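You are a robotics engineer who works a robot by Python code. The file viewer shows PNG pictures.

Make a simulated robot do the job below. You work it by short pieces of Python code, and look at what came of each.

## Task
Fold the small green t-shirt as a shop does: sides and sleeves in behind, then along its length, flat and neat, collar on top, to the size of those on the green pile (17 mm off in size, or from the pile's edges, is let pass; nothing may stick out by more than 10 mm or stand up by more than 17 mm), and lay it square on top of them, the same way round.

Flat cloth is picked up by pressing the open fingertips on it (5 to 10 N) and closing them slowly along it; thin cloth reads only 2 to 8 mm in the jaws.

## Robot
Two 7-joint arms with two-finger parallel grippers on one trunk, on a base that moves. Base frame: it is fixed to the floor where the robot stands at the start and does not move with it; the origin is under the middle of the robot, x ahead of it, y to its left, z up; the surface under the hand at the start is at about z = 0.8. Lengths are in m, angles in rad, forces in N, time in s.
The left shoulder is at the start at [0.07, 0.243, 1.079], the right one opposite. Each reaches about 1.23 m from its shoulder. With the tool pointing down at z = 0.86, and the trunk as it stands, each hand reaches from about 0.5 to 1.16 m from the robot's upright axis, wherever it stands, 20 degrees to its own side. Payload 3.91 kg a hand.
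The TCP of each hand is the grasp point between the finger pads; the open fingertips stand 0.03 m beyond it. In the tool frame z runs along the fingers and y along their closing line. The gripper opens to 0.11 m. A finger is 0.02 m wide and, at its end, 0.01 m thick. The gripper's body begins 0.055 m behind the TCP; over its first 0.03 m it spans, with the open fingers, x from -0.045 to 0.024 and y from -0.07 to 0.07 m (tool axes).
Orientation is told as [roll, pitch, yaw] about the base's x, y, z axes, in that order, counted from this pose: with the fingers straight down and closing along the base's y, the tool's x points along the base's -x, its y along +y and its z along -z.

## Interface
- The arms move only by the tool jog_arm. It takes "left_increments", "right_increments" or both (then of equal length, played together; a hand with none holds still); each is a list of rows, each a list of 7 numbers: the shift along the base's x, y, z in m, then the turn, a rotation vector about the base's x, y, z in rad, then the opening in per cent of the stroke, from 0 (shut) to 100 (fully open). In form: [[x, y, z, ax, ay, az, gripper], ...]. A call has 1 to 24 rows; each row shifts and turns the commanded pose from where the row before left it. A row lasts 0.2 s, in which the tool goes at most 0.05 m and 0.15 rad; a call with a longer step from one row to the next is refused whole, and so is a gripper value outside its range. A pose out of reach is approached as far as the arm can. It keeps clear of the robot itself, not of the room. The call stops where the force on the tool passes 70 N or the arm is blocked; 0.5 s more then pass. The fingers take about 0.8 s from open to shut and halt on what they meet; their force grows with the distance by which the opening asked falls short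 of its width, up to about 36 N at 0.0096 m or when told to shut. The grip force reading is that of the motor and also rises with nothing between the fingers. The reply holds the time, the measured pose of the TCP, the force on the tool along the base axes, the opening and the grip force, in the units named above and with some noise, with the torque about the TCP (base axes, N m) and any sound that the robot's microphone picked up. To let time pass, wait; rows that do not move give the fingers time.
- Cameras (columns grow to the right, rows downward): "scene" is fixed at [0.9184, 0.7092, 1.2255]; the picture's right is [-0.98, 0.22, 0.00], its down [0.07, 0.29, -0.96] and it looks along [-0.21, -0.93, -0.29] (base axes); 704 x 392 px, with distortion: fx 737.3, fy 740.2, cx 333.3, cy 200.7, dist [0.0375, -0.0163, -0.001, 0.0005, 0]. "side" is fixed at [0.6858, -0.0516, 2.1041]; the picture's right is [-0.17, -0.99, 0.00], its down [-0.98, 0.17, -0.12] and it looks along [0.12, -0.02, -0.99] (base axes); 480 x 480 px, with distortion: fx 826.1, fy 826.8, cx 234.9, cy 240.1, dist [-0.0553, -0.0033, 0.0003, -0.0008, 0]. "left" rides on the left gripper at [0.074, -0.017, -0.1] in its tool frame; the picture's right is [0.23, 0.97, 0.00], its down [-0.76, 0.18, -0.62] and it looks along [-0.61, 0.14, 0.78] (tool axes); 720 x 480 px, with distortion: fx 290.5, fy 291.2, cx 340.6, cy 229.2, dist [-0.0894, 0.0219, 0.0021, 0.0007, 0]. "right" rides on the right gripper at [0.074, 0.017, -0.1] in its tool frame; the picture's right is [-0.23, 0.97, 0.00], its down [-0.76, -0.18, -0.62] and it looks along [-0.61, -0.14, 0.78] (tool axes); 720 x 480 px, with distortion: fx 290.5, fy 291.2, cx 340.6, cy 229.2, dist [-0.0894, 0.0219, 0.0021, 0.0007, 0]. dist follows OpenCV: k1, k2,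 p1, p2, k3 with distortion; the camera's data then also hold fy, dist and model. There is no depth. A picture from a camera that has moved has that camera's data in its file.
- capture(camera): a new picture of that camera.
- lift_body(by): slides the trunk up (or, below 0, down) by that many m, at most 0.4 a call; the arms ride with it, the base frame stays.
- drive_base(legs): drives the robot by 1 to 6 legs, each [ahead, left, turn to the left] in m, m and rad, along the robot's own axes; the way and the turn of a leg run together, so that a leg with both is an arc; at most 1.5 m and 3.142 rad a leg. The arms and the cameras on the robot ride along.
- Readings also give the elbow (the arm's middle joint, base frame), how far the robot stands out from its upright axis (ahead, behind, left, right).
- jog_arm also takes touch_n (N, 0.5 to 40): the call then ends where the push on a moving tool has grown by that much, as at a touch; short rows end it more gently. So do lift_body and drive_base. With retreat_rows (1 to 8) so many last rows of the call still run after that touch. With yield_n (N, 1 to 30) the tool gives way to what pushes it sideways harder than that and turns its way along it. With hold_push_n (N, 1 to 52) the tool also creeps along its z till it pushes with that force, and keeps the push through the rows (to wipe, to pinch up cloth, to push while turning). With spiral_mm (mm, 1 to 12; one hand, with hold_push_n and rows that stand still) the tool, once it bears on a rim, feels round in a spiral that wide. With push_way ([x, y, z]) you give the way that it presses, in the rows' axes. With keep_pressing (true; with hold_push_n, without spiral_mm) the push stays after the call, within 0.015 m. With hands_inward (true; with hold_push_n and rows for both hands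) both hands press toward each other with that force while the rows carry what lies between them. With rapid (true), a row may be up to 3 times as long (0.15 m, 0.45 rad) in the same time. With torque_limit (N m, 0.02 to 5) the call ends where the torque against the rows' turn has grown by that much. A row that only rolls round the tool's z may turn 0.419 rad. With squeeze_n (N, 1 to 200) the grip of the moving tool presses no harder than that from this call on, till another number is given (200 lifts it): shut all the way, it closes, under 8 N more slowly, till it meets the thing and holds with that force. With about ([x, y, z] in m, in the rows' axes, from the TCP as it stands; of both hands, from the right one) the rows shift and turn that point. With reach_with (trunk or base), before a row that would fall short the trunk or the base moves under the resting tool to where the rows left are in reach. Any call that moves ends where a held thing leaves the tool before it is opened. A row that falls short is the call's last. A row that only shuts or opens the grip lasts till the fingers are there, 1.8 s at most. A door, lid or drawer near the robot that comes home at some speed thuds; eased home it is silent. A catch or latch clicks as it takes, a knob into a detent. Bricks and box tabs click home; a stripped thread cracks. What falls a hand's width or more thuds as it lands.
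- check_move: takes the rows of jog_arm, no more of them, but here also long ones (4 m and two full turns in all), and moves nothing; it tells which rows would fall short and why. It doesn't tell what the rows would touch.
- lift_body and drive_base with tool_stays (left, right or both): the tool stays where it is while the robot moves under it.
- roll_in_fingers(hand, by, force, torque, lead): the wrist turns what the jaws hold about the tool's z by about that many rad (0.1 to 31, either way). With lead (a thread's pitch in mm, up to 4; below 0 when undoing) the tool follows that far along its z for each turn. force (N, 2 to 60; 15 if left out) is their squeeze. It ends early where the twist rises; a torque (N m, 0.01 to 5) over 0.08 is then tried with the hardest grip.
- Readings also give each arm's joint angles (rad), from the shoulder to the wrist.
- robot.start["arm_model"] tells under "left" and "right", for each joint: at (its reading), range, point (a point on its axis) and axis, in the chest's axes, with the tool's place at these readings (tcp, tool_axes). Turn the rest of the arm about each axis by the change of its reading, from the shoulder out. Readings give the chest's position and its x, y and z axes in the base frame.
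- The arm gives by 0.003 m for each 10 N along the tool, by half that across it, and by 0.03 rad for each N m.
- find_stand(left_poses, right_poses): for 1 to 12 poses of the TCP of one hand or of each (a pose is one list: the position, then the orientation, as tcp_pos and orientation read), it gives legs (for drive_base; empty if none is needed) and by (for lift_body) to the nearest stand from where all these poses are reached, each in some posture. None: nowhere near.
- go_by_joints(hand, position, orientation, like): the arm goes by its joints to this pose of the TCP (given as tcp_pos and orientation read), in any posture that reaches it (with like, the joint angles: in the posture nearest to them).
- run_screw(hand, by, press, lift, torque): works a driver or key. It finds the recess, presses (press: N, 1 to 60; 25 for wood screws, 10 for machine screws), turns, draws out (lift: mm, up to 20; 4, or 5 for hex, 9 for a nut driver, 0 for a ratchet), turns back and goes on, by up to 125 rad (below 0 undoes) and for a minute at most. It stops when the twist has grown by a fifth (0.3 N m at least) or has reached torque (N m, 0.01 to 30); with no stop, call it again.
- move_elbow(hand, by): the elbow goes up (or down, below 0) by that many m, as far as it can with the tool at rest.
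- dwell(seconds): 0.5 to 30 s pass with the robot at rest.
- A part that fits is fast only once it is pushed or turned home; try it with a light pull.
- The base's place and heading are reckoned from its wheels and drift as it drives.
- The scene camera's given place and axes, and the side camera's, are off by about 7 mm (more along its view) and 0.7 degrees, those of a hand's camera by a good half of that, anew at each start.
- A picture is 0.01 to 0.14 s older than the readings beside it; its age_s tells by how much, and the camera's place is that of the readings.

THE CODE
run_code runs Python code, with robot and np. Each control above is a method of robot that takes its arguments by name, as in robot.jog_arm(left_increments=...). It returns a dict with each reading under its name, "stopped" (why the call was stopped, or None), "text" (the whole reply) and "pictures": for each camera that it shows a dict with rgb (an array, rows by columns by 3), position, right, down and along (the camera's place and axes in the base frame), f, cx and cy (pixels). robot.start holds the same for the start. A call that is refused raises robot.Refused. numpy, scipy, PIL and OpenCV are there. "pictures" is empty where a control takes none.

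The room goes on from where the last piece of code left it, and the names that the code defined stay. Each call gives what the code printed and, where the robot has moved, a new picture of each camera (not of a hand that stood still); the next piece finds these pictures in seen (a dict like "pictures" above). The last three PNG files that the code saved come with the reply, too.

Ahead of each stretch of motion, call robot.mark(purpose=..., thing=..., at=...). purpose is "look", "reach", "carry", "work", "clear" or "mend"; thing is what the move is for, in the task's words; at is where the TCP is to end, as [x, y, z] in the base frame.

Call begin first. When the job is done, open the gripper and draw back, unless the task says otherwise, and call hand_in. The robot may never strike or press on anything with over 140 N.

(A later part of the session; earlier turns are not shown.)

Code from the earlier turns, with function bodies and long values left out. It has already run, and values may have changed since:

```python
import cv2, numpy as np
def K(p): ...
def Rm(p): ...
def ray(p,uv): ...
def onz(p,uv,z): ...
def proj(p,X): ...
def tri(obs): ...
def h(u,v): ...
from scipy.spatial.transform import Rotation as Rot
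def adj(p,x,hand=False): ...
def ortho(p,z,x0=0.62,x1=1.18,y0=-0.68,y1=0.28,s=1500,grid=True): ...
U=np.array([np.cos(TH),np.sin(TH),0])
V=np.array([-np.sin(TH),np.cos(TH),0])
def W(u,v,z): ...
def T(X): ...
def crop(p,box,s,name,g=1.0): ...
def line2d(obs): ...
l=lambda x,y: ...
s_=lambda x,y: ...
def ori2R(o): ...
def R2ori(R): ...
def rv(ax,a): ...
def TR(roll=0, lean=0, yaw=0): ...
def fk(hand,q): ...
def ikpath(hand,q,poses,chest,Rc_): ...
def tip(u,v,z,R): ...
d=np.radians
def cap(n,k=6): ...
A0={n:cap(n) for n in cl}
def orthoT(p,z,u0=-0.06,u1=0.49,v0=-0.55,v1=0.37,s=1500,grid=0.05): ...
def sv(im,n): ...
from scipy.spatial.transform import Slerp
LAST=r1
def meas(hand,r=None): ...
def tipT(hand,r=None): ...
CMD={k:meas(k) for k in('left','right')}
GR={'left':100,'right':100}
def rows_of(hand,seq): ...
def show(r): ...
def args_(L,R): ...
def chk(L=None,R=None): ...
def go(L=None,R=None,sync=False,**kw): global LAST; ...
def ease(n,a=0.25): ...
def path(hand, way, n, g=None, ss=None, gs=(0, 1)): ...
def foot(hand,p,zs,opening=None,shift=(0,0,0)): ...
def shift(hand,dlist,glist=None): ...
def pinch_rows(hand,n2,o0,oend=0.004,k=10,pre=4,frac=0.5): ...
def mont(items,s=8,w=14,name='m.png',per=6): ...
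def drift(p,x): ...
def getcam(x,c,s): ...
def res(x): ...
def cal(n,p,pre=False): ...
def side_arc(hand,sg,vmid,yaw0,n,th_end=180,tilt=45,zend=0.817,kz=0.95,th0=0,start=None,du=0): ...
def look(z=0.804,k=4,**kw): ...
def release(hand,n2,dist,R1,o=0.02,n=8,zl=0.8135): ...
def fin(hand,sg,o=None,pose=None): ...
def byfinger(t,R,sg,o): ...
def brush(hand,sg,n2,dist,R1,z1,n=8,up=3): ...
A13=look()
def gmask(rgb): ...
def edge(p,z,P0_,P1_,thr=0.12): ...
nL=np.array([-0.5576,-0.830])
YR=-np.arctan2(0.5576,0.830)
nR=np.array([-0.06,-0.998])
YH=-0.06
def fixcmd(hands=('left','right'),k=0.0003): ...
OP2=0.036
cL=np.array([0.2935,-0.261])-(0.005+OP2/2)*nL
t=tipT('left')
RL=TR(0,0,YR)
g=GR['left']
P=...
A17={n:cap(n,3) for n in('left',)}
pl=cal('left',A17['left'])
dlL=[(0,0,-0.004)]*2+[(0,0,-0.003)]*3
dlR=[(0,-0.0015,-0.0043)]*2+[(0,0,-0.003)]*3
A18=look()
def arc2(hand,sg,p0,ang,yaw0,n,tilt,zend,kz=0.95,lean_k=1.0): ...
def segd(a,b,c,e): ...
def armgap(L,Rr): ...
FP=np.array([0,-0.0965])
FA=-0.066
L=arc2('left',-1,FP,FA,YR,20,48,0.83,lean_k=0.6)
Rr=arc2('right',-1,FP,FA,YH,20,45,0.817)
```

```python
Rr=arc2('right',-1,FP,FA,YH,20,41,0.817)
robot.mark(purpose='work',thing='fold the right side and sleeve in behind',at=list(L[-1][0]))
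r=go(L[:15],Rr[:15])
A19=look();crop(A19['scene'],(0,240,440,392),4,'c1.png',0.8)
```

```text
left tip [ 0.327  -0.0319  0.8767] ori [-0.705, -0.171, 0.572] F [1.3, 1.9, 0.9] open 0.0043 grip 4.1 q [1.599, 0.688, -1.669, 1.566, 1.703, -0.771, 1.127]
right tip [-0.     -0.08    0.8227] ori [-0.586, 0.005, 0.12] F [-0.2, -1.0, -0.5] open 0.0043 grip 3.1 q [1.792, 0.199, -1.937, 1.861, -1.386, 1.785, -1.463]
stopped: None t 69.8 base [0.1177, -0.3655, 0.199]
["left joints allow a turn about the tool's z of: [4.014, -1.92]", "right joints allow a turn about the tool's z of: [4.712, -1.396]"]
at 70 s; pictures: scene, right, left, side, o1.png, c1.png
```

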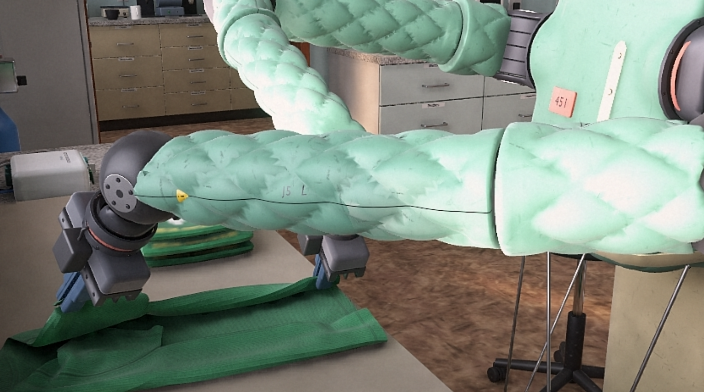

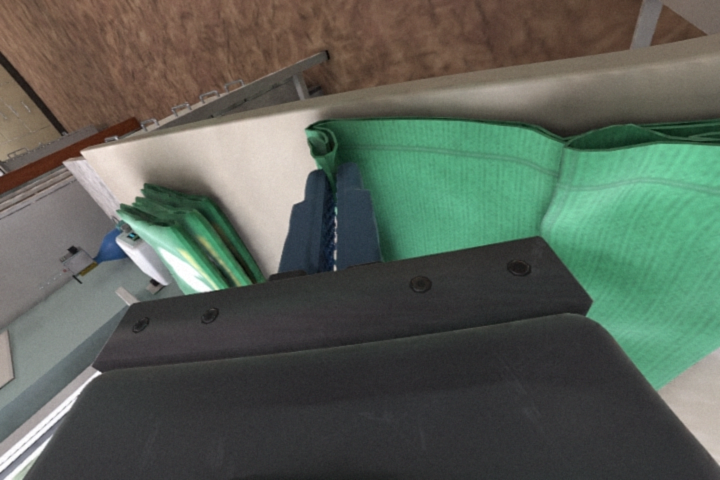

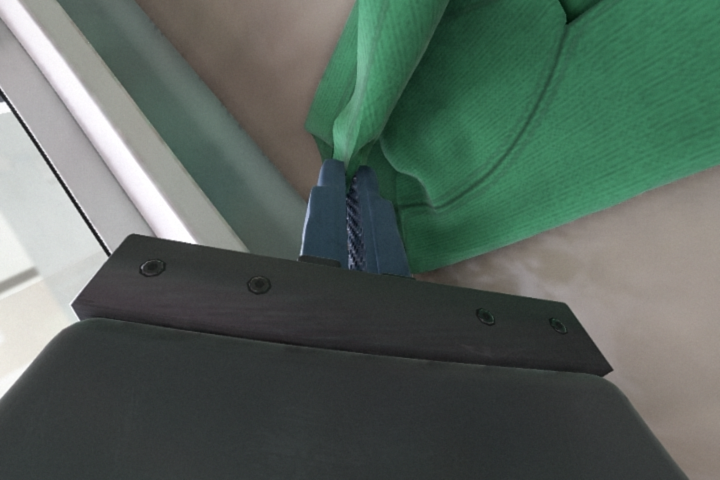

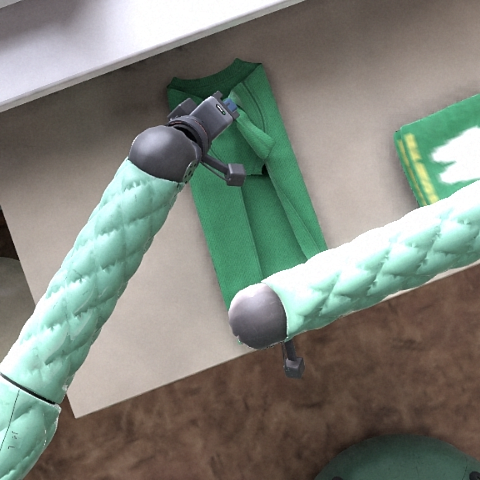

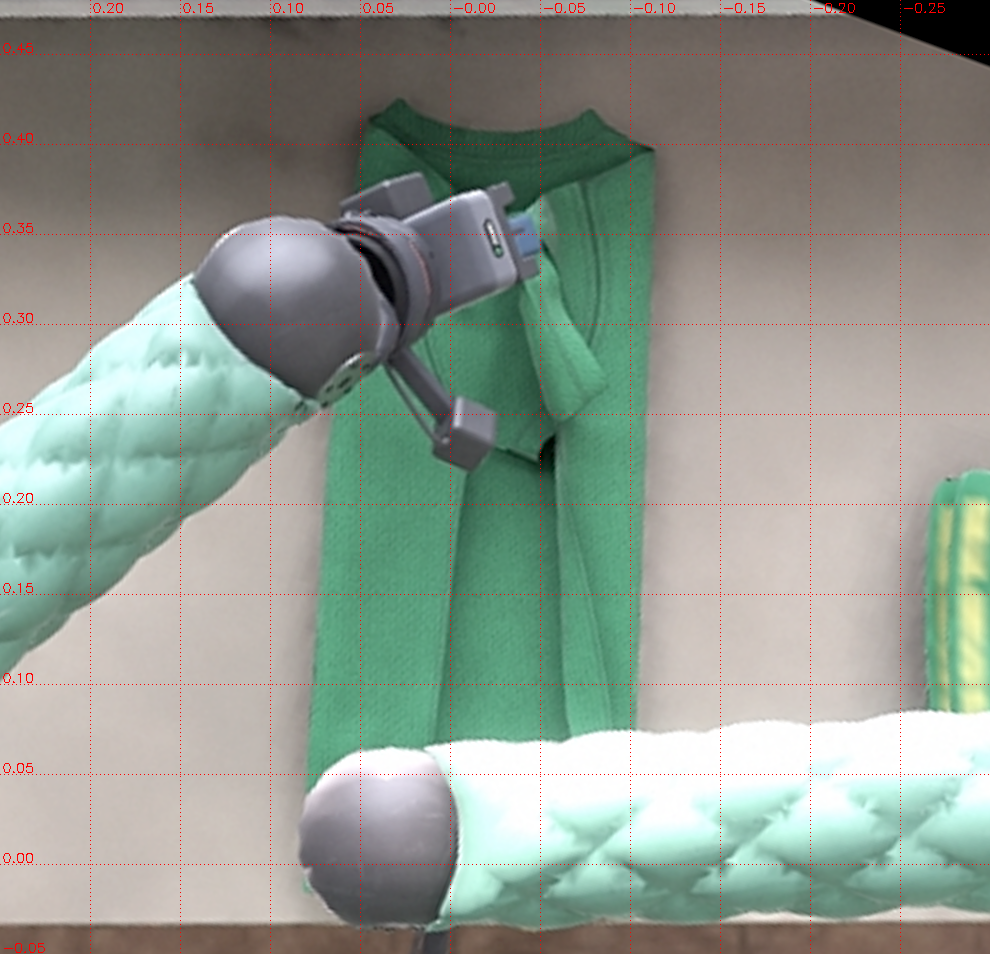

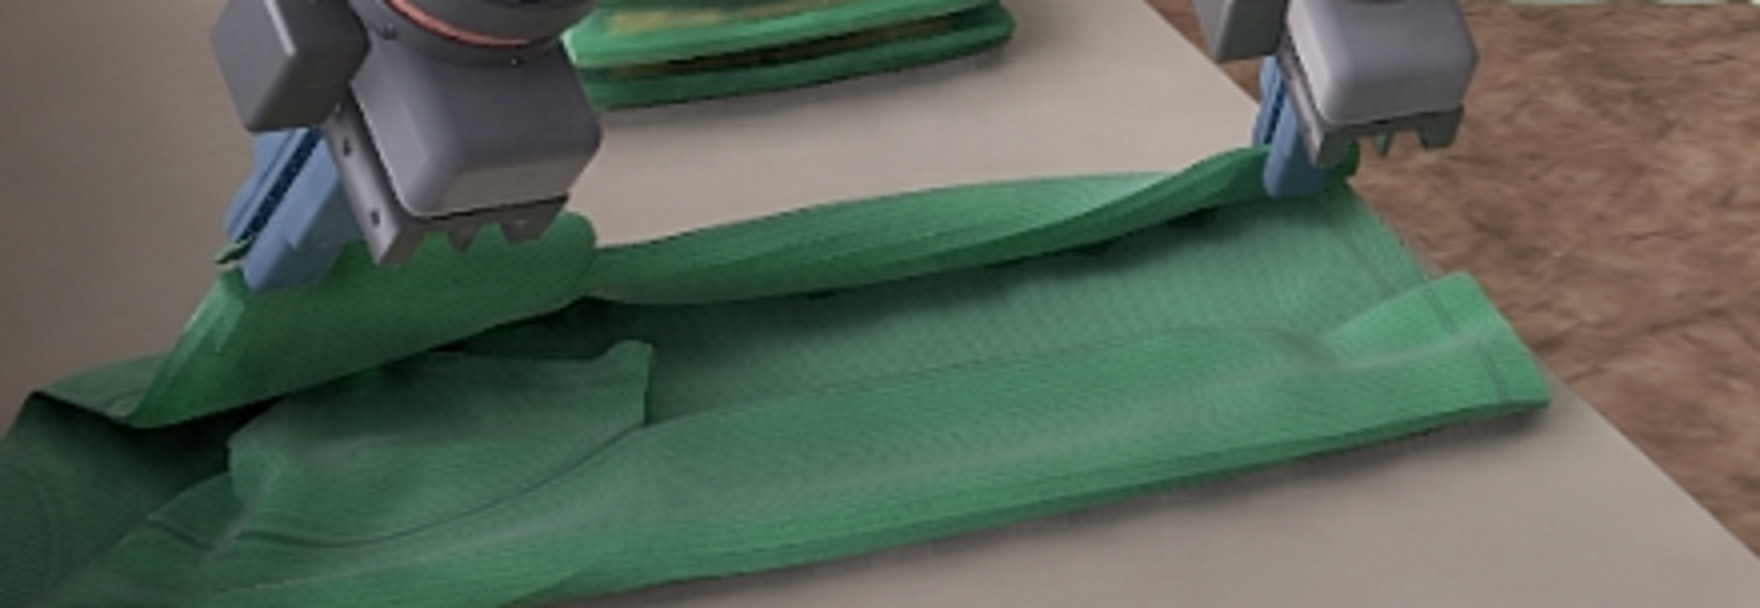

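```python
L2=path('left',[((0.3282,-0.017,0.85),L[16][1]),((0.3286,-0.012,0.829),L[-1][1])],6)
R2=path('right',[((0.0005,-0.064,0.819),Rr[-1][1])],6)
r=go(L2,R2)
def release2(hand,sg,dvec,o=0.03,n=5,R1=None):
    # sg: the side of the lower finger, which stays put while the jaws open
    Rp=CMD[hand][1];t0=fin(hand,sg,0.004);out=[]
    for i in range(3):
        oo=0.004+(o-0.004)*(i+1)/3;out.append((byfinger(t0+np.array([0,0,0.001*(i+1)]),Rp,sg,oo),Rp,o/0.0011 if i else 0.02/0.0011))
    sl=Slerp([0,1],Rot.from_matrix([Rp,Rp if R1 is None else R1]))
    for s in ease(n):
        R=sl(s).as_matrix();out.append((byfinger(t0+np.array([0,0,0.003])+s*np.array(dvec),R,sg,o),R,o/0.0011))
    return out
YM=-YR+2*FA;nmR=np.array([-np.sin(YM),np.cos(YM)]);rdm=np.cos(YM)*U+np.sin(YM)*V
L3=release2('left',1,(nmR[0]*0.025,nmR[1]*0.025,0.022),R1=rv(rdm,d(-25))@TR(0,0,YM));R3_=release2('right',1,(0,0.02,0.02),R1=TR(d(-20),0,YH))
robot.mark(purpose='clear',thing='right side and sleeve of the t-shirt',at=list(L3[-1][0]))
r=go(L3,R3_)
A20=look();crop(A20['scene'],(0,240,440,392),4,'c1.png',0.8);crop(A20['right'],(220,60,480,280),4,'c2.png',0.8)
```

```text
left tip [ 0.3285 -0.011   0.8282] ori [-0.836, -0.002, 0.655] F [1.1, 2.5, 0.8] open 0.0043 grip 3.5 q [1.468, 0.728, -1.597, 1.525, 1.857, -0.691, 1.065]
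right tip [ 0.0006 -0.0648  0.8186] ori [-0.717, 0.002, 0.119] F [-0.3, -1.6, -0.9] open 0.0043 grip 3.4 q [1.89, 0.065, -2.08, 1.792, -1.274, 1.756, -1.487]
stopped: None t 71.7 base [0.1177, -0.3656, 0.199]
["left joints allow a turn about the tool's z of: [4.014, -2.443]", "right joints allow a turn about the tool's z of: [3.84, -1.571]"]
left tip [ 0.3231 -0.0007  0.8587] ori [-0.435, -0.002, 0.66] F [1.1, 1.3, 0.4] open 0.0304 grip 0.0 q [1.66, 0.628, -1.737, 1.464, 1.782, -1.045, 1.241]
right tip [-0.0006 -0.0583  0.8447] ori [-0.351, -0.019, 0.133] F [-0.2, -0.5, -0.7] open 0.0304 grip 0.2 q [1.899, 0.236, -1.96, 1.925, -1.36, 1.531, -1.482]
stopped: None t 74.4 base [0.1177, -0.3656, 0.199]
["left joints allow a turn about the tool's z of: [4.189, -2.094]", "right joints allow a turn about the tool's z of: [4.887, -1.396]"]
at 74 s; pictures: scene, right, left, side, o1.png, c1.png, c2.png
```

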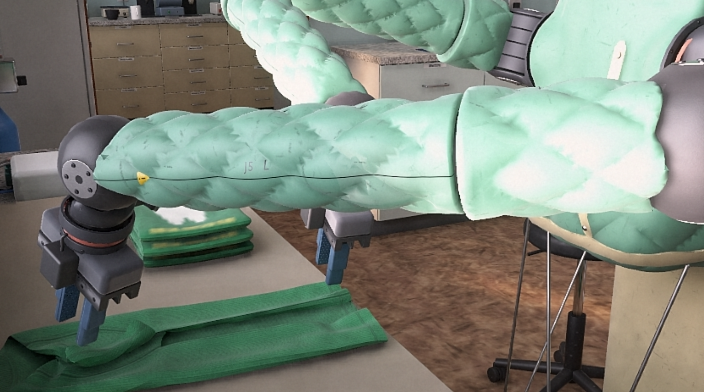

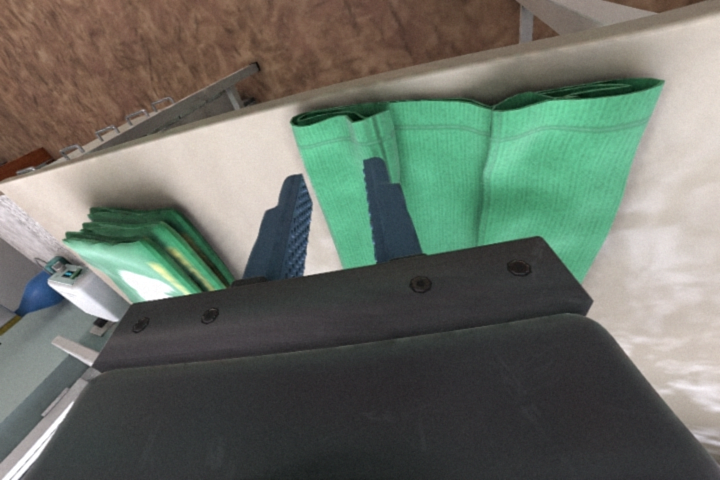

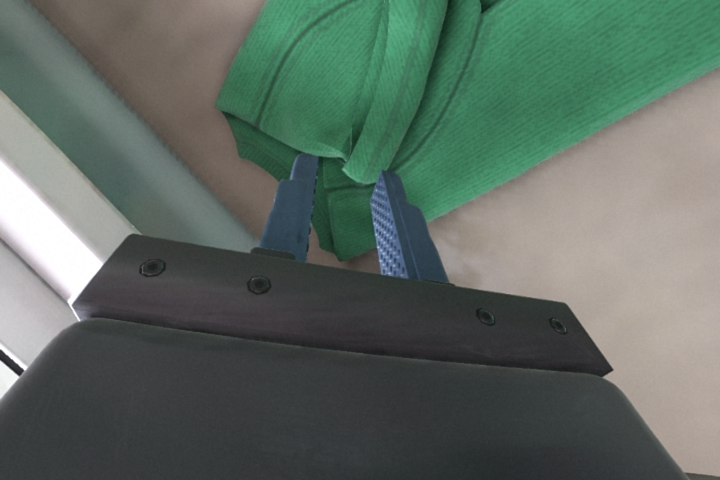

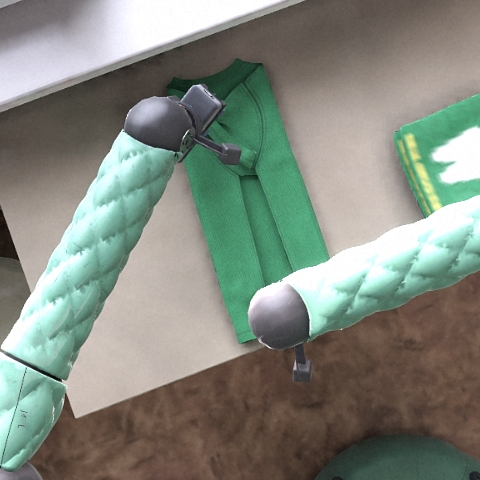

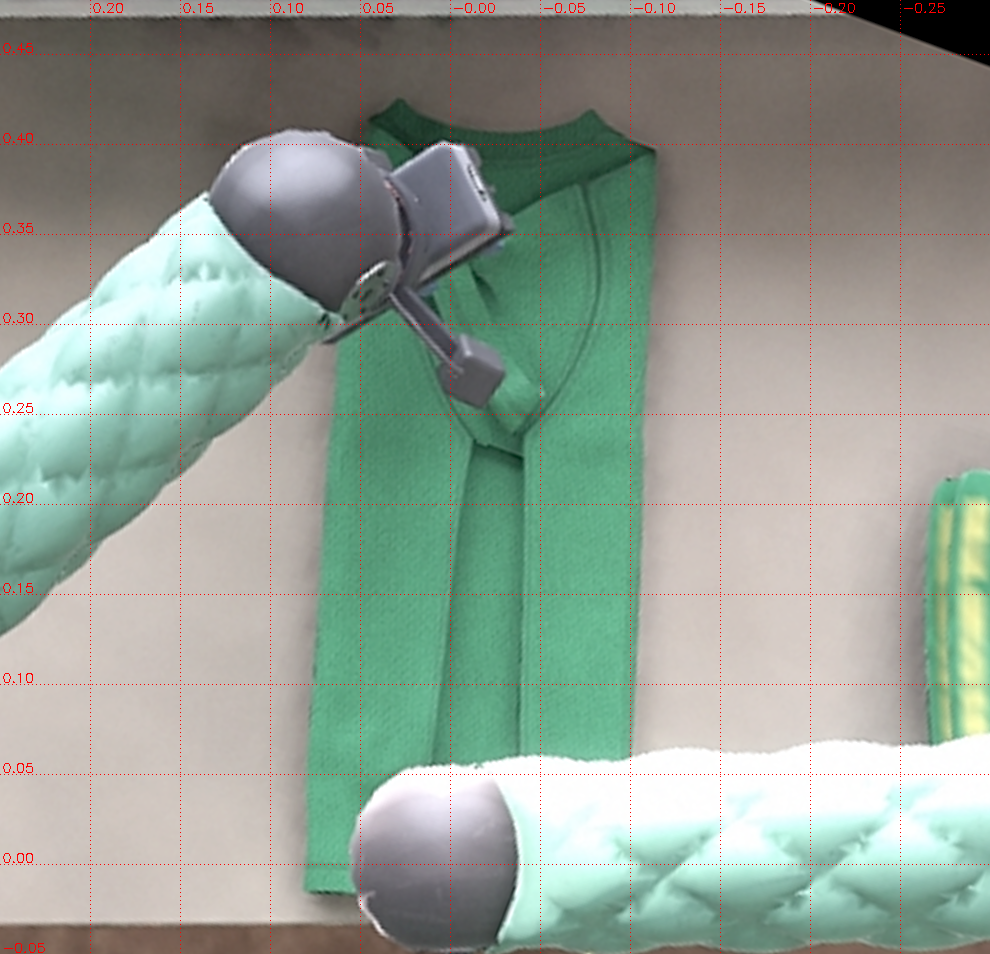

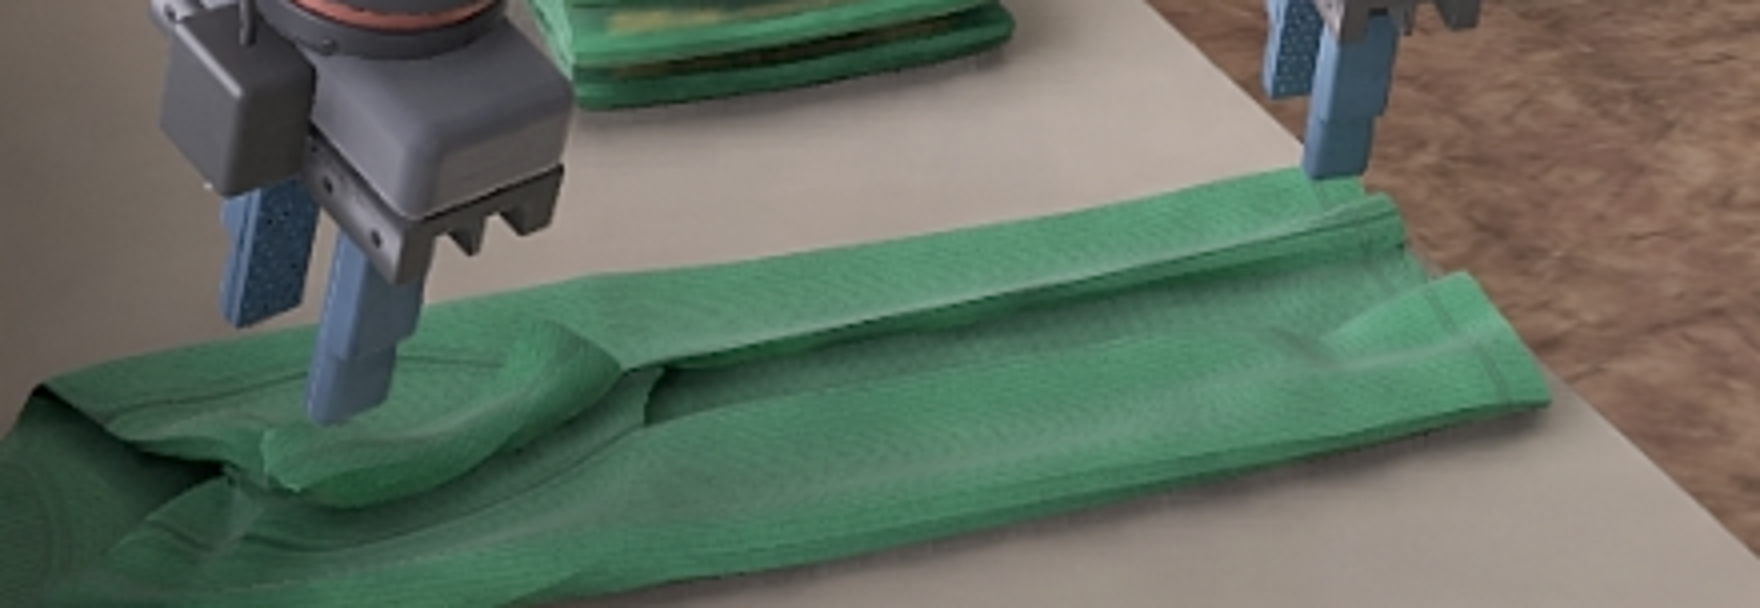

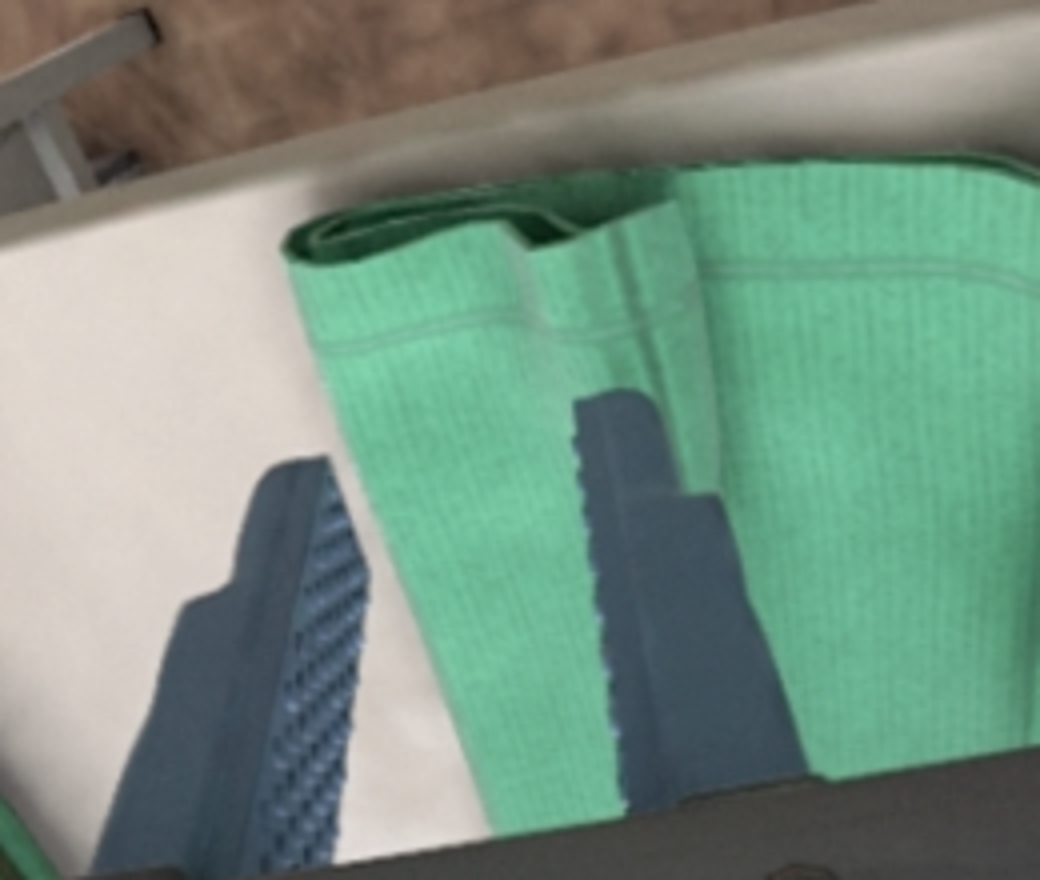

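```python
ps,pc,pl,pr=[cal(n,A20[n]) for n in('side','scene','left','right')]
def sp(u,v,z=0.804): return proj(ps,W(u,v,z))[0]
c_=lambda x,y:np.array((x/4-.4,240+y/4-.4))
for lab,o in dict(B=[(ps,sp(0.26,-0.052)),(pc,c_(546,320))],pitR=[(ps,sp(0.241,-0.041)),(pc,c_(622,371))],A=[(pl,(343,167)),(pc,c_(265,432))],A2=[(pl,(362,185)),(pc,c_(298,490))],shR=[(ps,sp(0.397,-0.114)),(pc,c_(38,387)),(pl,(215,106))],seam=[(ps,sp(0.378,-0.073)),(pl,(254,125))]).items():
    X,e=tri([(p,np.array(uv,float)) for p,uv in o]);print(lab,T(X),e)
crop(A20['left'],(200,0,520,280),4,'c1.png',0.7)
sv((255*(orthoT(pl,0.822,0.2,0.45,-0.13,0.1,4000,0.02)/255.)**.7).astype('u1'),'o2.png')
```

```text
B [ 0.255  -0.0494  0.83  ] [array([-0. , -0.2]), array([0.2, 0. ])]
pitR [ 0.2374 -0.0396  0.8143] [array([0.1, 1. ]), array([-1.5, -0.1])]
A [ 0.337  -0.0079  0.831 ] [array([-1.1,  0.6]), array([0.6, 0.3])]
A2 [0.3349 0.0094 0.8237] [array([ 5.6, -2.8]), array([-3.5, -1.4])]
shR [ 0.3959 -0.114   0.8077] [array([ 0.3, -0.1]), array([-0.2, -0.4]), array([1.2, 0.5])]
seam [ 0.3722 -0.0723  0.8208] [array([0.9, 0.2]), array([0.6, 2.2])]
at 74 s; pictures: c1.png, o2.png
```

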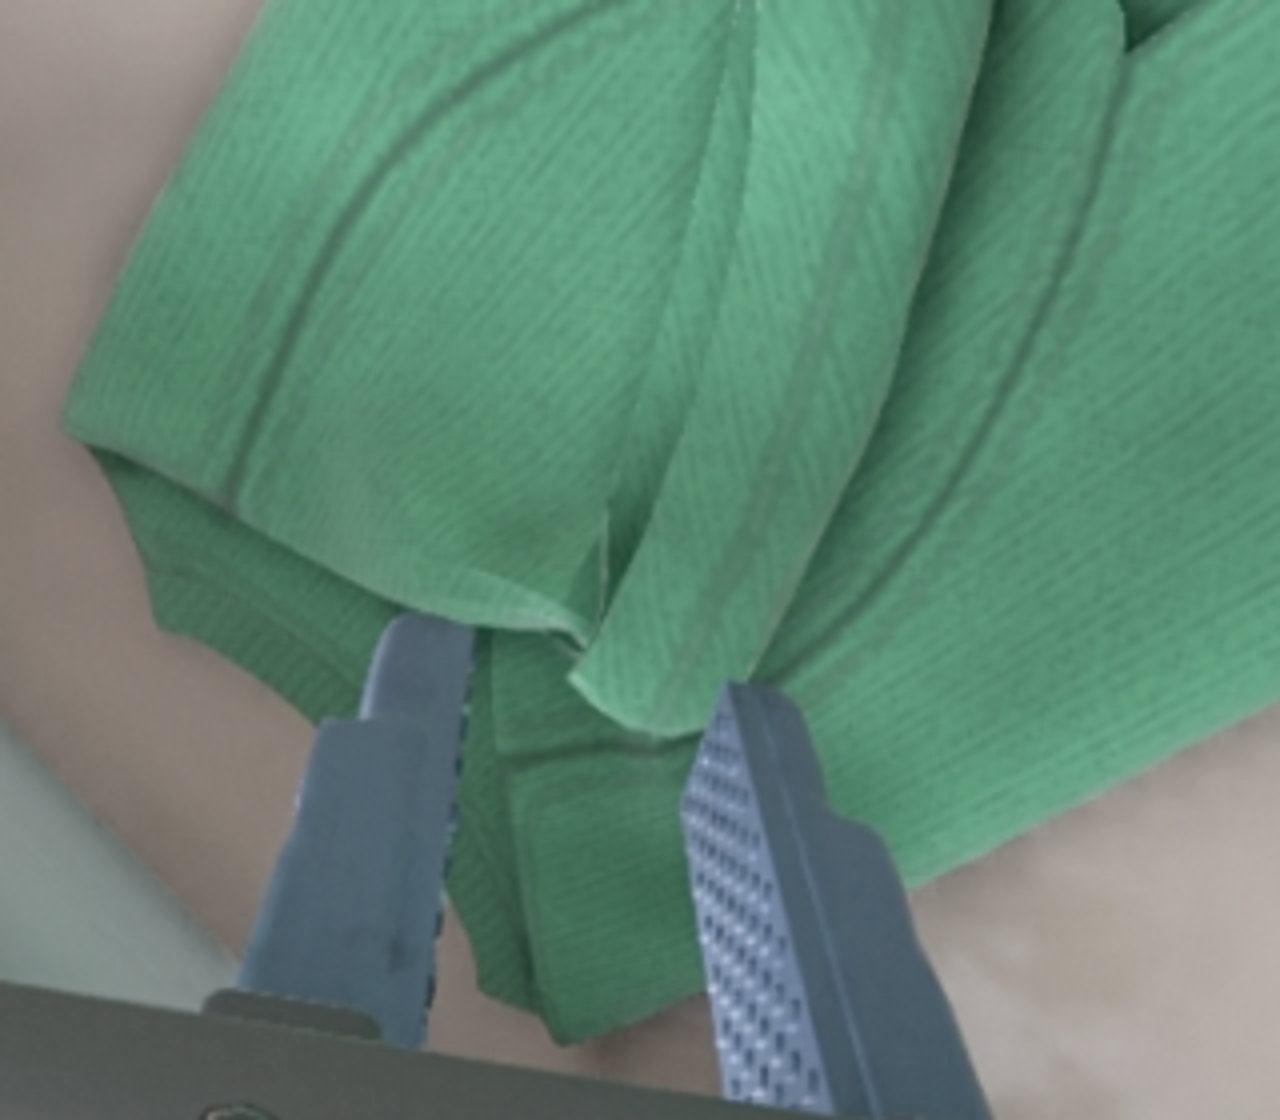

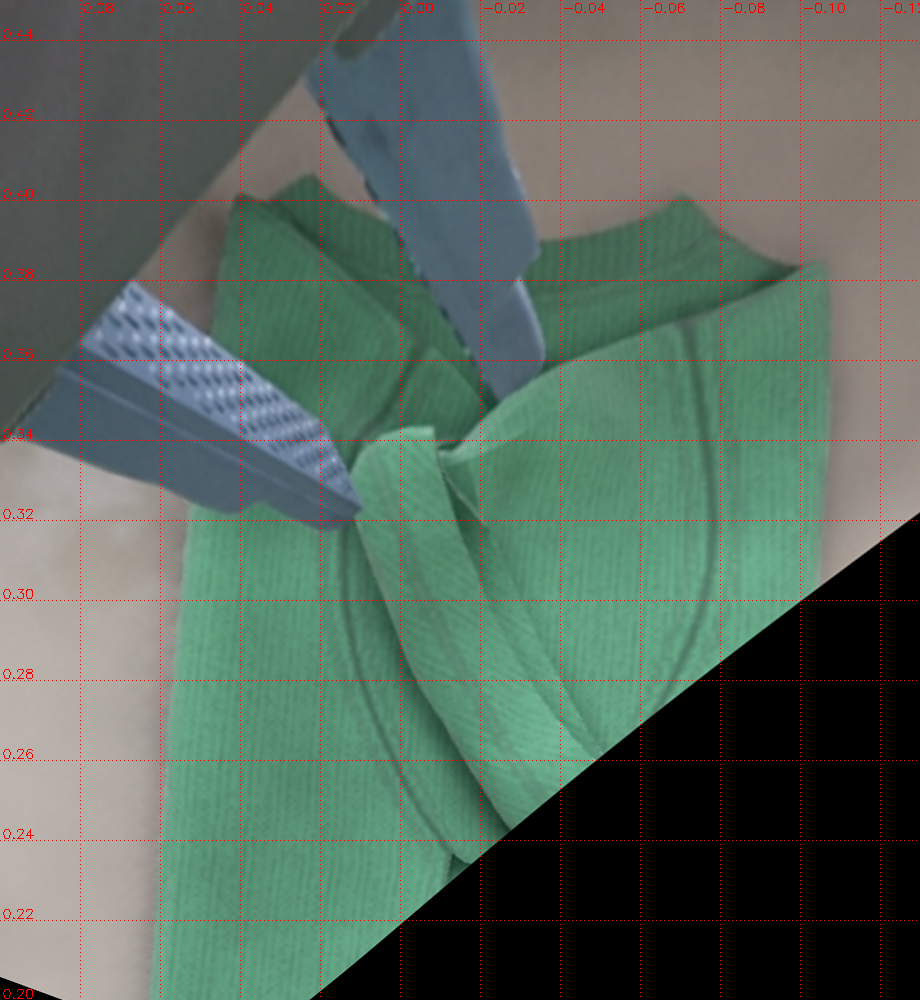

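```python
for k in('left','right'): CMD[k]=meas(k)
nb=np.array([-0.46,0.888]);RB=TR(0,0,d(27));b0=np.array([0.301,-0.051])
L=path('left',[((0.31,-0.045,0.85),rv(U,d(-6))@RB),((*b0,0.8195),RB)],7,0,gs=(0,0.5))
for s in np.linspace(0,1,9)[1:]: L.append((W(*(b0+nb*0.066*s),0.819-0.0015*s)-0.03*RB[:,2],RB,0))
for i in range(1,4): L.append((W(*(b0+nb*(0.066+0.004*i)),0.8175+0.013*i)-0.03*RB[:,2],RB,0))
Rr=path('right',[((0.06,-0.13,0.89),TR(d(-5),d(3),YH)),((0.24,-0.2,0.89),TR(d(8),d(10),YH))],len(L),0.036/0.0011)
armgap(L,Rr)
robot.mark(purpose='work',thing='smooth the folded right sleeve flat',at=list(L[-1][0]))
r=go(L,Rr)
A21=look();crop(A21['scene'],(0,240,440,392),4,'c1.png',0.8)
```

```text
left margin [0.82 0.8  0.77 0.7  0.66 0.66 0.65 0.66 0.66 0.66 0.66 0.66 0.67 0.67 0.66 0.66 0.64 0.63] [ 1.77  0.53 -1.89  1.47  1.76 -1.38  1.35]
right margin [0.48 0.49 0.51 0.53 0.56 0.56 0.56 0.57 0.59 0.61 0.64 0.67 0.68 0.69 0.69 0.7  0.7  0.71] [ 1.81  0.6  -1.86  1.66 -1.47  1.19 -2.02]
gap [0.233 0.226 0.22  0.218 0.217 0.219 0.222 0.227 0.229 0.226 0.219 0.214 0.211 0.212 0.215 0.218 0.221 0.224]
left tip [0.2651 0.0198 0.8563] ori [0.002, 0.0, 0.66] F [0.0, -0.1, 0.1] open 0.0 grip 27.8 q [1.785, 0.548, -1.89, 1.499, 1.761, -1.377, 1.363]
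right tip [ 0.24   -0.1988  0.8904] ori [0.147, -0.16, 0.108] F [0.2, 0.2, -0.3] open 0.0363 grip 0.1 q [1.819, 0.606, -1.852, 1.679, -1.478, 1.206, -2.005]
stopped: None t 79.2 base [0.1177, -0.3656, 0.199]
["left joints allow a turn about the tool's z of: [4.363, -1.92]", "right joints allow a turn about the tool's z of: [5.061, -0.873]"]
at 79 s; pictures: scene, right, left, side, o1.png, c1.png
```

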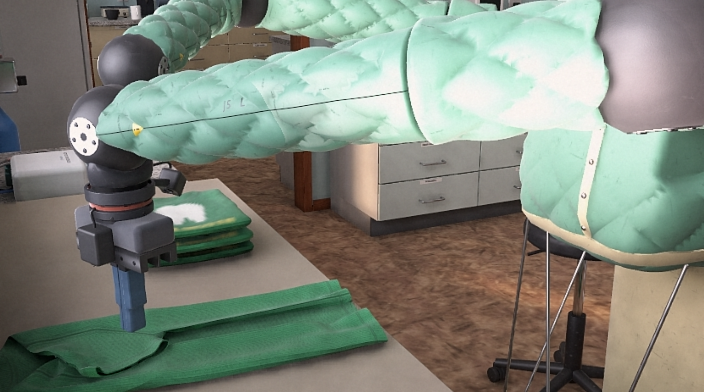

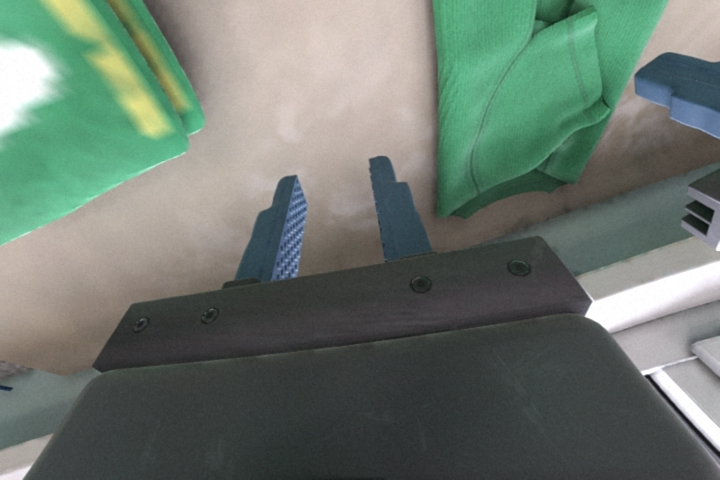

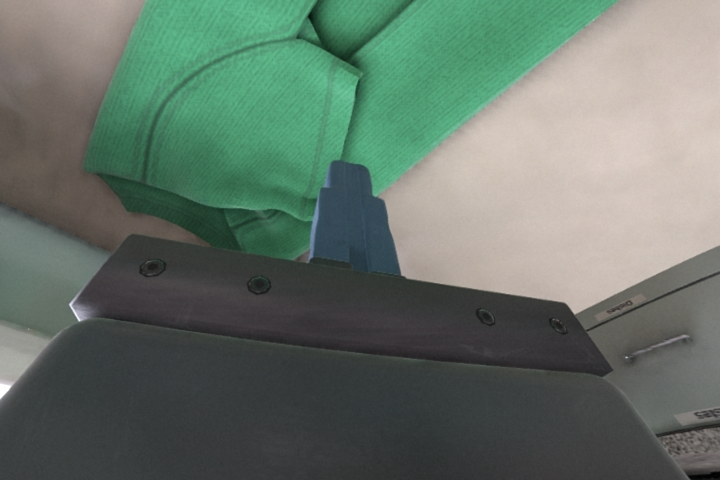

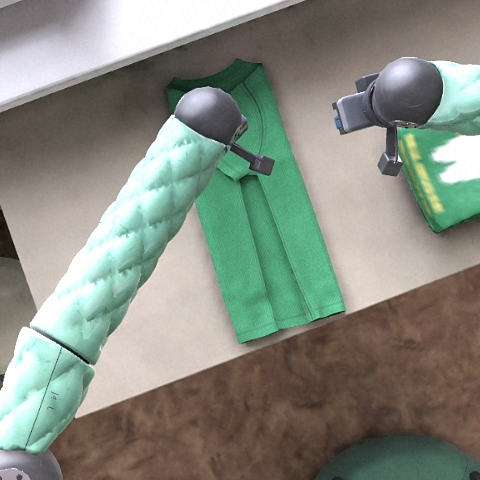

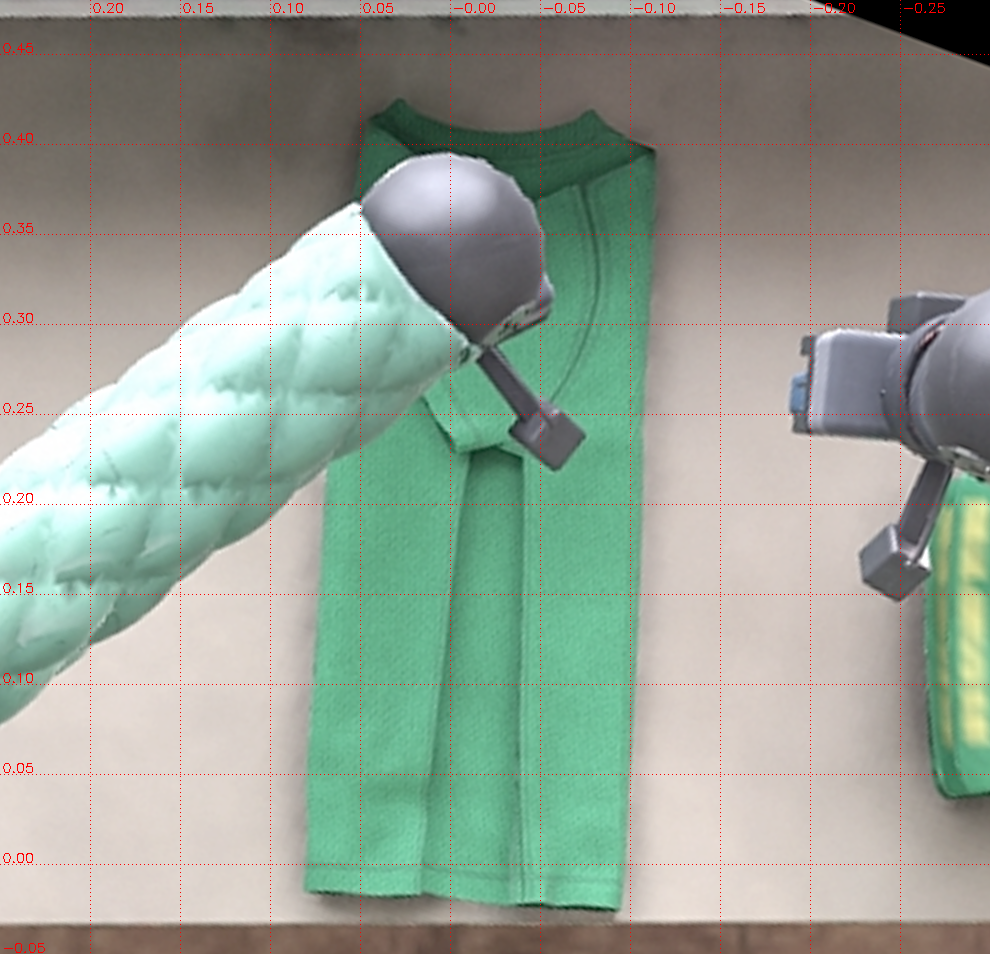

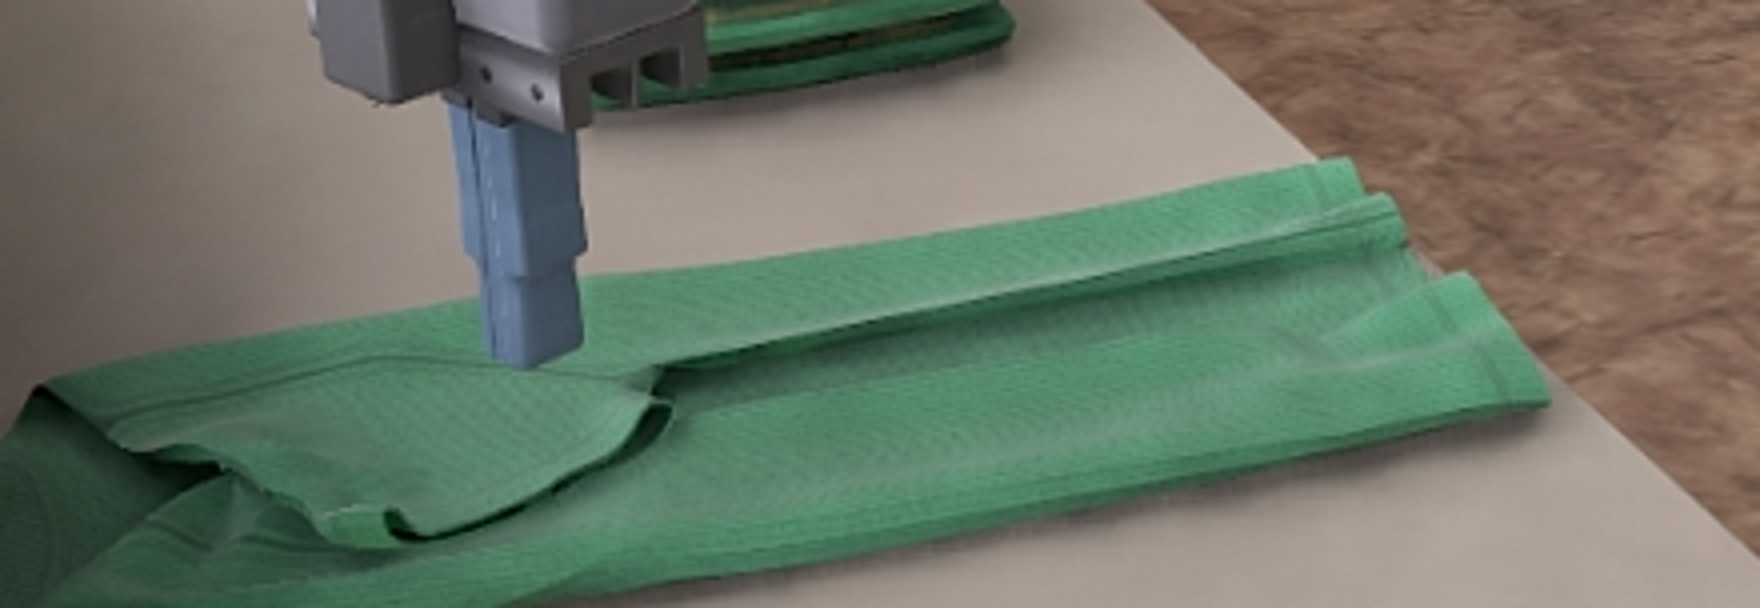

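```python
ps,pc,pl,pr=[cal(n,A21[n]) for n in('side','scene','left','right')]
# rail corners in the tool frame
p,R=meas('right')
for uv in[(133,302),(541,237),(93,367),(594,300)]:
    dv=R.T@ray(pr,uv)[0];o=R.T@(pr['position']-p);print([np.round(o+dv*(z-o[2])/dv[2],4) for z in(-0.055,-0.075)],np.round(o+dv*(0.02-o[0])/dv[0],4))
Sc=cal('side',A0['side']);Rc=cal('right',A0['right'],True);Lc=cal('left',A0['left'],True)
r_=lambda x,y:(540+x/4-.4,150+y/4-.4)
print('sill low',line2d([(Rc,r_(400,413)),(Sc,s_(660,203))]),line2d([(Lc,l(150,347)),(Sc,s_(660,203))]))
print('sill top',line2d([(Rc,r_(400,482)),(Sc,s_(660,178))]),line2d([(Lc,l(150,415)),(Sc,s_(660,178))]))
g7=lambda im:(255*(im/255.)**.7).astype('u1')
sv(np.hstack([g7(orthoT(q,0.807,0.28,0.44,-0.13,0.08,4000,0.02)) for q in(pl,pr)]),'o2.png')
print([edge(ps,0.805,(u,0.11),(u,0.03)) for u in(-0.01,0.05,0.1,0.15,0.385,0.4)])
print([edge(ps,0.805,(u,-0.14),(u,-0.06)) for u in(-0.015,0.05,0.1,0.15,0.2,0.3,0.35,0.38)])
print([edge(ps,0.805,(-0.03,v),(0.03,v)) for v in(0.07,0.04,0,-0.04,-0.08)])
```

```text
[array([ 0.0246, -0.0519, -0.055 ]), array([ 0.0453, -0.022 , -0.075 ])] [ 0.02   -0.0584 -0.0506]
[array([ 0.024 ,  0.0536, -0.055 ]), array([ 0.045 ,  0.0391, -0.075 ])] [ 0.02    0.0564 -0.0512]
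[array([-0.007 , -0.0967, -0.055 ]), array([ 0.027, -0.048, -0.075])] [ 0.02   -0.058  -0.0709]
[array([-0.0051,  0.0746, -0.055 ]), array([ 0.0281,  0.0512, -0.075 ])] [ 0.02    0.0569 -0.0701]
sill low [0.4392 0.8952] [0.4374 0.9003]
sill top [0.4363 0.9278] [0.4358 0.9292]
[array([-0.01  ,  0.0815]), array([0.05  , 0.0799]), array([0.1   , 0.0765]), array([0.15  , 0.0731]), array([0.385 , 0.0519]), array([0.4  , 0.049])]
[array([-0.015 , -0.0953]), array([ 0.05  , -0.0991]), array([ 0.1   , -0.1021]), array([ 0.15  , -0.1043]), array([ 0.2   , -0.1061]), array([ 0.3   , -0.1099]), array([ 0.35  , -0.1125]), array([ 0.38  , -0.1135])]
[array([-0.0163,  0.07  ]), array([-0.0184,  0.04  ]), array([-0.019,  0.   ]), array([-0.0237, -0.04  ]), array([-0.0256, -0.08  ])]
at 79 s; pictures: o2.png
```

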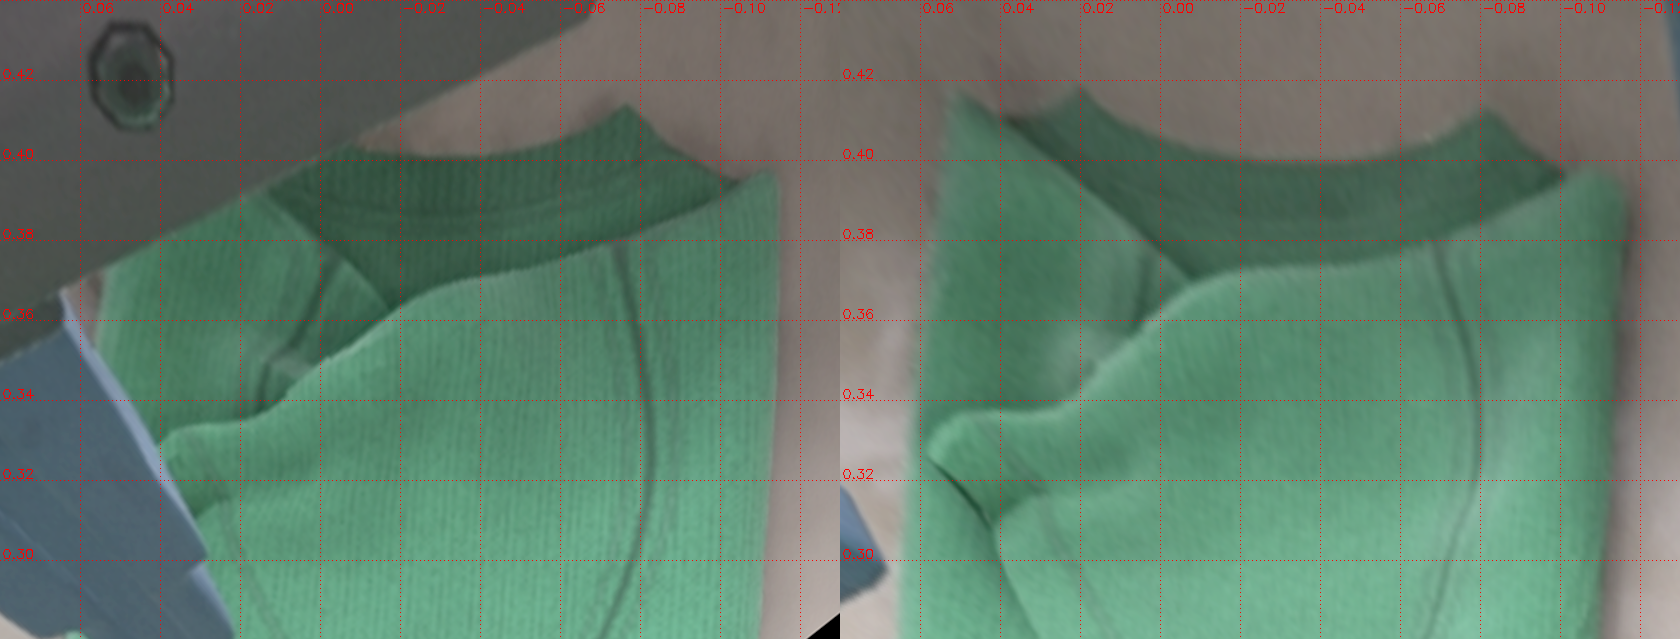

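```python
AS=-0.06;Us=np.cos(AS)*U+np.sin(AS)*V;Vs=-np.sin(AS)*U+np.cos(AS)*V
def SR(sg,splay,lean): return rv(Vs,-lean)@rv(Us,-sg*splay)@TR(0,0,AS)
OP3=0.038;IN={'left':np.array([0.384,0.017]),'right':np.array([0.375,-0.079])};SG={'left':1,'right':-1}
def gp(hand,o,z,lean=d(10),inn=None):
    sg=SG[hand];R=SR(sg,np.arcsin(0.0037/(o+0.008)),lean);q=IN[hand] if inn is None else inn
    return (byfinger((*q,z),R,-sg,o),R,o/0.0011)
def lenarc(hand,p0,splay0,n,rho,zend=0.835,lean1=95,splay1=24,peak=0.92,p2=1.32,dv=0):
    sg=SG[hand];a2=np.array([np.cos(AS),np.sin(AS)]);b2=np.array([-a2[1],a2[0]])
    t=np.linspace(0,np.pi,400);pp=np.where(t<np.pi/2,1.7,p2);rr=(np.abs(np.cos(t))**pp+np.abs(np.sin(t))**pp)**(-1/pp)
    x=rr*np.cos(t);z=rr*np.sin(t)
    from scipy.ndimage import gaussian_filter1d as gf
    z=np.minimum(z,peak);z=gf(np.r_[-z[60:0:-1],z,-z[-2:-62:-1]],14)[60:-60];x=gf(np.r_[2-x[60:0:-1],x,-2-x[-2:-62:-1]],14)[60:-60]
    sL_=np.r_[0,np.cumsum(np.hypot(np.diff(x),np.diff(z)))];sL_/=sL_[-1];out=[]
    for s in ease(n,0.15):
        xi,zi=np.interp(s,sL_,x),np.interp(s,sL_,z);q=p0[:2]+a2*rho*(xi-1)+b2*dv*s
        R=SR(sg,splay0+(d(splay1)-splay0)*min(1,2*s),d(10+(lean1-10)*min(1,s*1.25)))
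        out.append((W(*q,p0[2]+rho*zi+(zend-p0[2])*s**2)-0.03*R[:,2],R,0))
    return out
seqs={}
for hn in('left','right'):
    g1=gp(hn,0.005,0.8065);t=T(g1[0]+0.03*g1[1][:,2])
    a=lenarc(hn,t,d(16.5),20,0.185)
    seqs[hn]=[gp(hn,OP3,0.84),gp(hn,OP3,0.8065),gp(hn,0.02,0.8065),g1]+a
chk(seqs['left'],seqs['right']);armgap(seqs['left'],seqs['right'])
for a,b in zip(seqs['left'],seqs['right']):print(T(a[0]+0.03*a[1][:,2]),T(b[0]+0.03*b[1][:,2]))
for uvs in[((422,12),(526,0)),]:pass
X,e=tri([(cal('right',A13['right']),np.array((173,97.))),(cal('right',A20['right']),np.array((256,62.)))]);print('handle',T(X),e)
```

```text
left_increments 24 max step 0.1185 0.571
right_increments 24 max step 0.1773 0.156
right hand would fall short: row 16, 17, 18, 19, 20, 21, 22, 23, 24 (row 16: joint 5 at its end (1 is at the shoulder); short by 0.022 m and 0.087 rad; another posture of the arm reaches the last pose; with reach_with the robot looks for a place from which the rows are in reach)
left margin [0.74 0.73 0.75 0.83 0.83 0.83 0.82 0.82 0.81 0.81 0.71 0.61 0.51 0.41 0.33 0.25 0.2  0.17 0.16 0.14 0.13 0.13 0.13 0.13] [ 0.9   1.14 -1.51  2.38 -0.87 -0.83  1.85]
right margin [0.66 0.66 0.66 0.71 0.73 0.75 0.75 0.73 0.71 0.7  0.7  0.53 0.36 0.19 0.03 0.   0.   0.   0.   0.   0.   0.   0.   0.  ] [ 2.15 -0.4  -2.57  2.33 -2.86  1.88 -0.08]
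gap [0.139 0.139 0.124 0.118 0.118 0.119 0.12  0.121 0.121 0.122 0.123 0.124 0.125 0.126 0.126 0.137 0.137 0.104 0.083 0.079 0.078 0.078 0.077 0.077]
[0.3854 0.0359 0.8385] [ 0.3741 -0.0979  0.8385]
[0.3854 0.0359 0.805 ] [ 0.3741 -0.0979  0.805 ]
[0.3848 0.0269 0.8052] [ 0.3746 -0.0889  0.8052]
[0.3843 0.0194 0.8058] [ 0.375  -0.0814  0.8058]
[0.3828 0.0195 0.8143] [ 0.3735 -0.0813  0.8143]
[0.3792 0.0197 0.8315] [ 0.3699 -0.0811  0.8315]
[0.3708 0.0202 0.8569] [ 0.3615 -0.0806  0.8569]
[0.3566 0.021  0.885 ] [ 0.3473 -0.0797  0.885 ]
[0.3388 0.0221 0.9109] [ 0.3295 -0.0787  0.9109]
[0.3178 0.0234 0.9345] [ 0.3085 -0.0774  0.9345]
[0.294  0.0248 0.9554] [ 0.2847 -0.076   0.9554]
[0.2674 0.0264 0.9724] [ 0.2581 -0.0744  0.9724]
[0.2374 0.0282 0.9809] [ 0.2281 -0.0726  0.9809]
[0.2064 0.0301 0.9832] [ 0.1972 -0.0707  0.9832]
[0.1756 0.0319 0.9829] [ 0.1663 -0.0689  0.9829]
[0.147  0.0336 0.9733] [ 0.1377 -0.0671  0.9733]
[0.1221 0.0351 0.957 ] [ 0.1128 -0.0657  0.957 ]
[0.099  0.0365 0.9388] [ 0.0897 -0.0643  0.9388]
[0.0772 0.0378 0.9192] [ 0.0679 -0.063   0.9192]
[0.0571 0.039  0.8984] [ 0.0478 -0.0617  0.8984]
[0.0389 0.0401 0.8762] [ 0.0296 -0.0606  0.8762]
[0.0256 0.0409 0.856 ] [ 0.0163 -0.0599  0.856 ]
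[0.0182 0.0414 0.8419] [ 0.009  -0.0594  0.8419]
[0.0149 0.0416 0.835 ] [ 0.0056 -0.0592  0.835 ]
handle [-0.0051 -0.6808  0.0208] [array([-0.4, -0.8]), array([0.3, 0.8])]
at 79 s; pictures: scene, side
```

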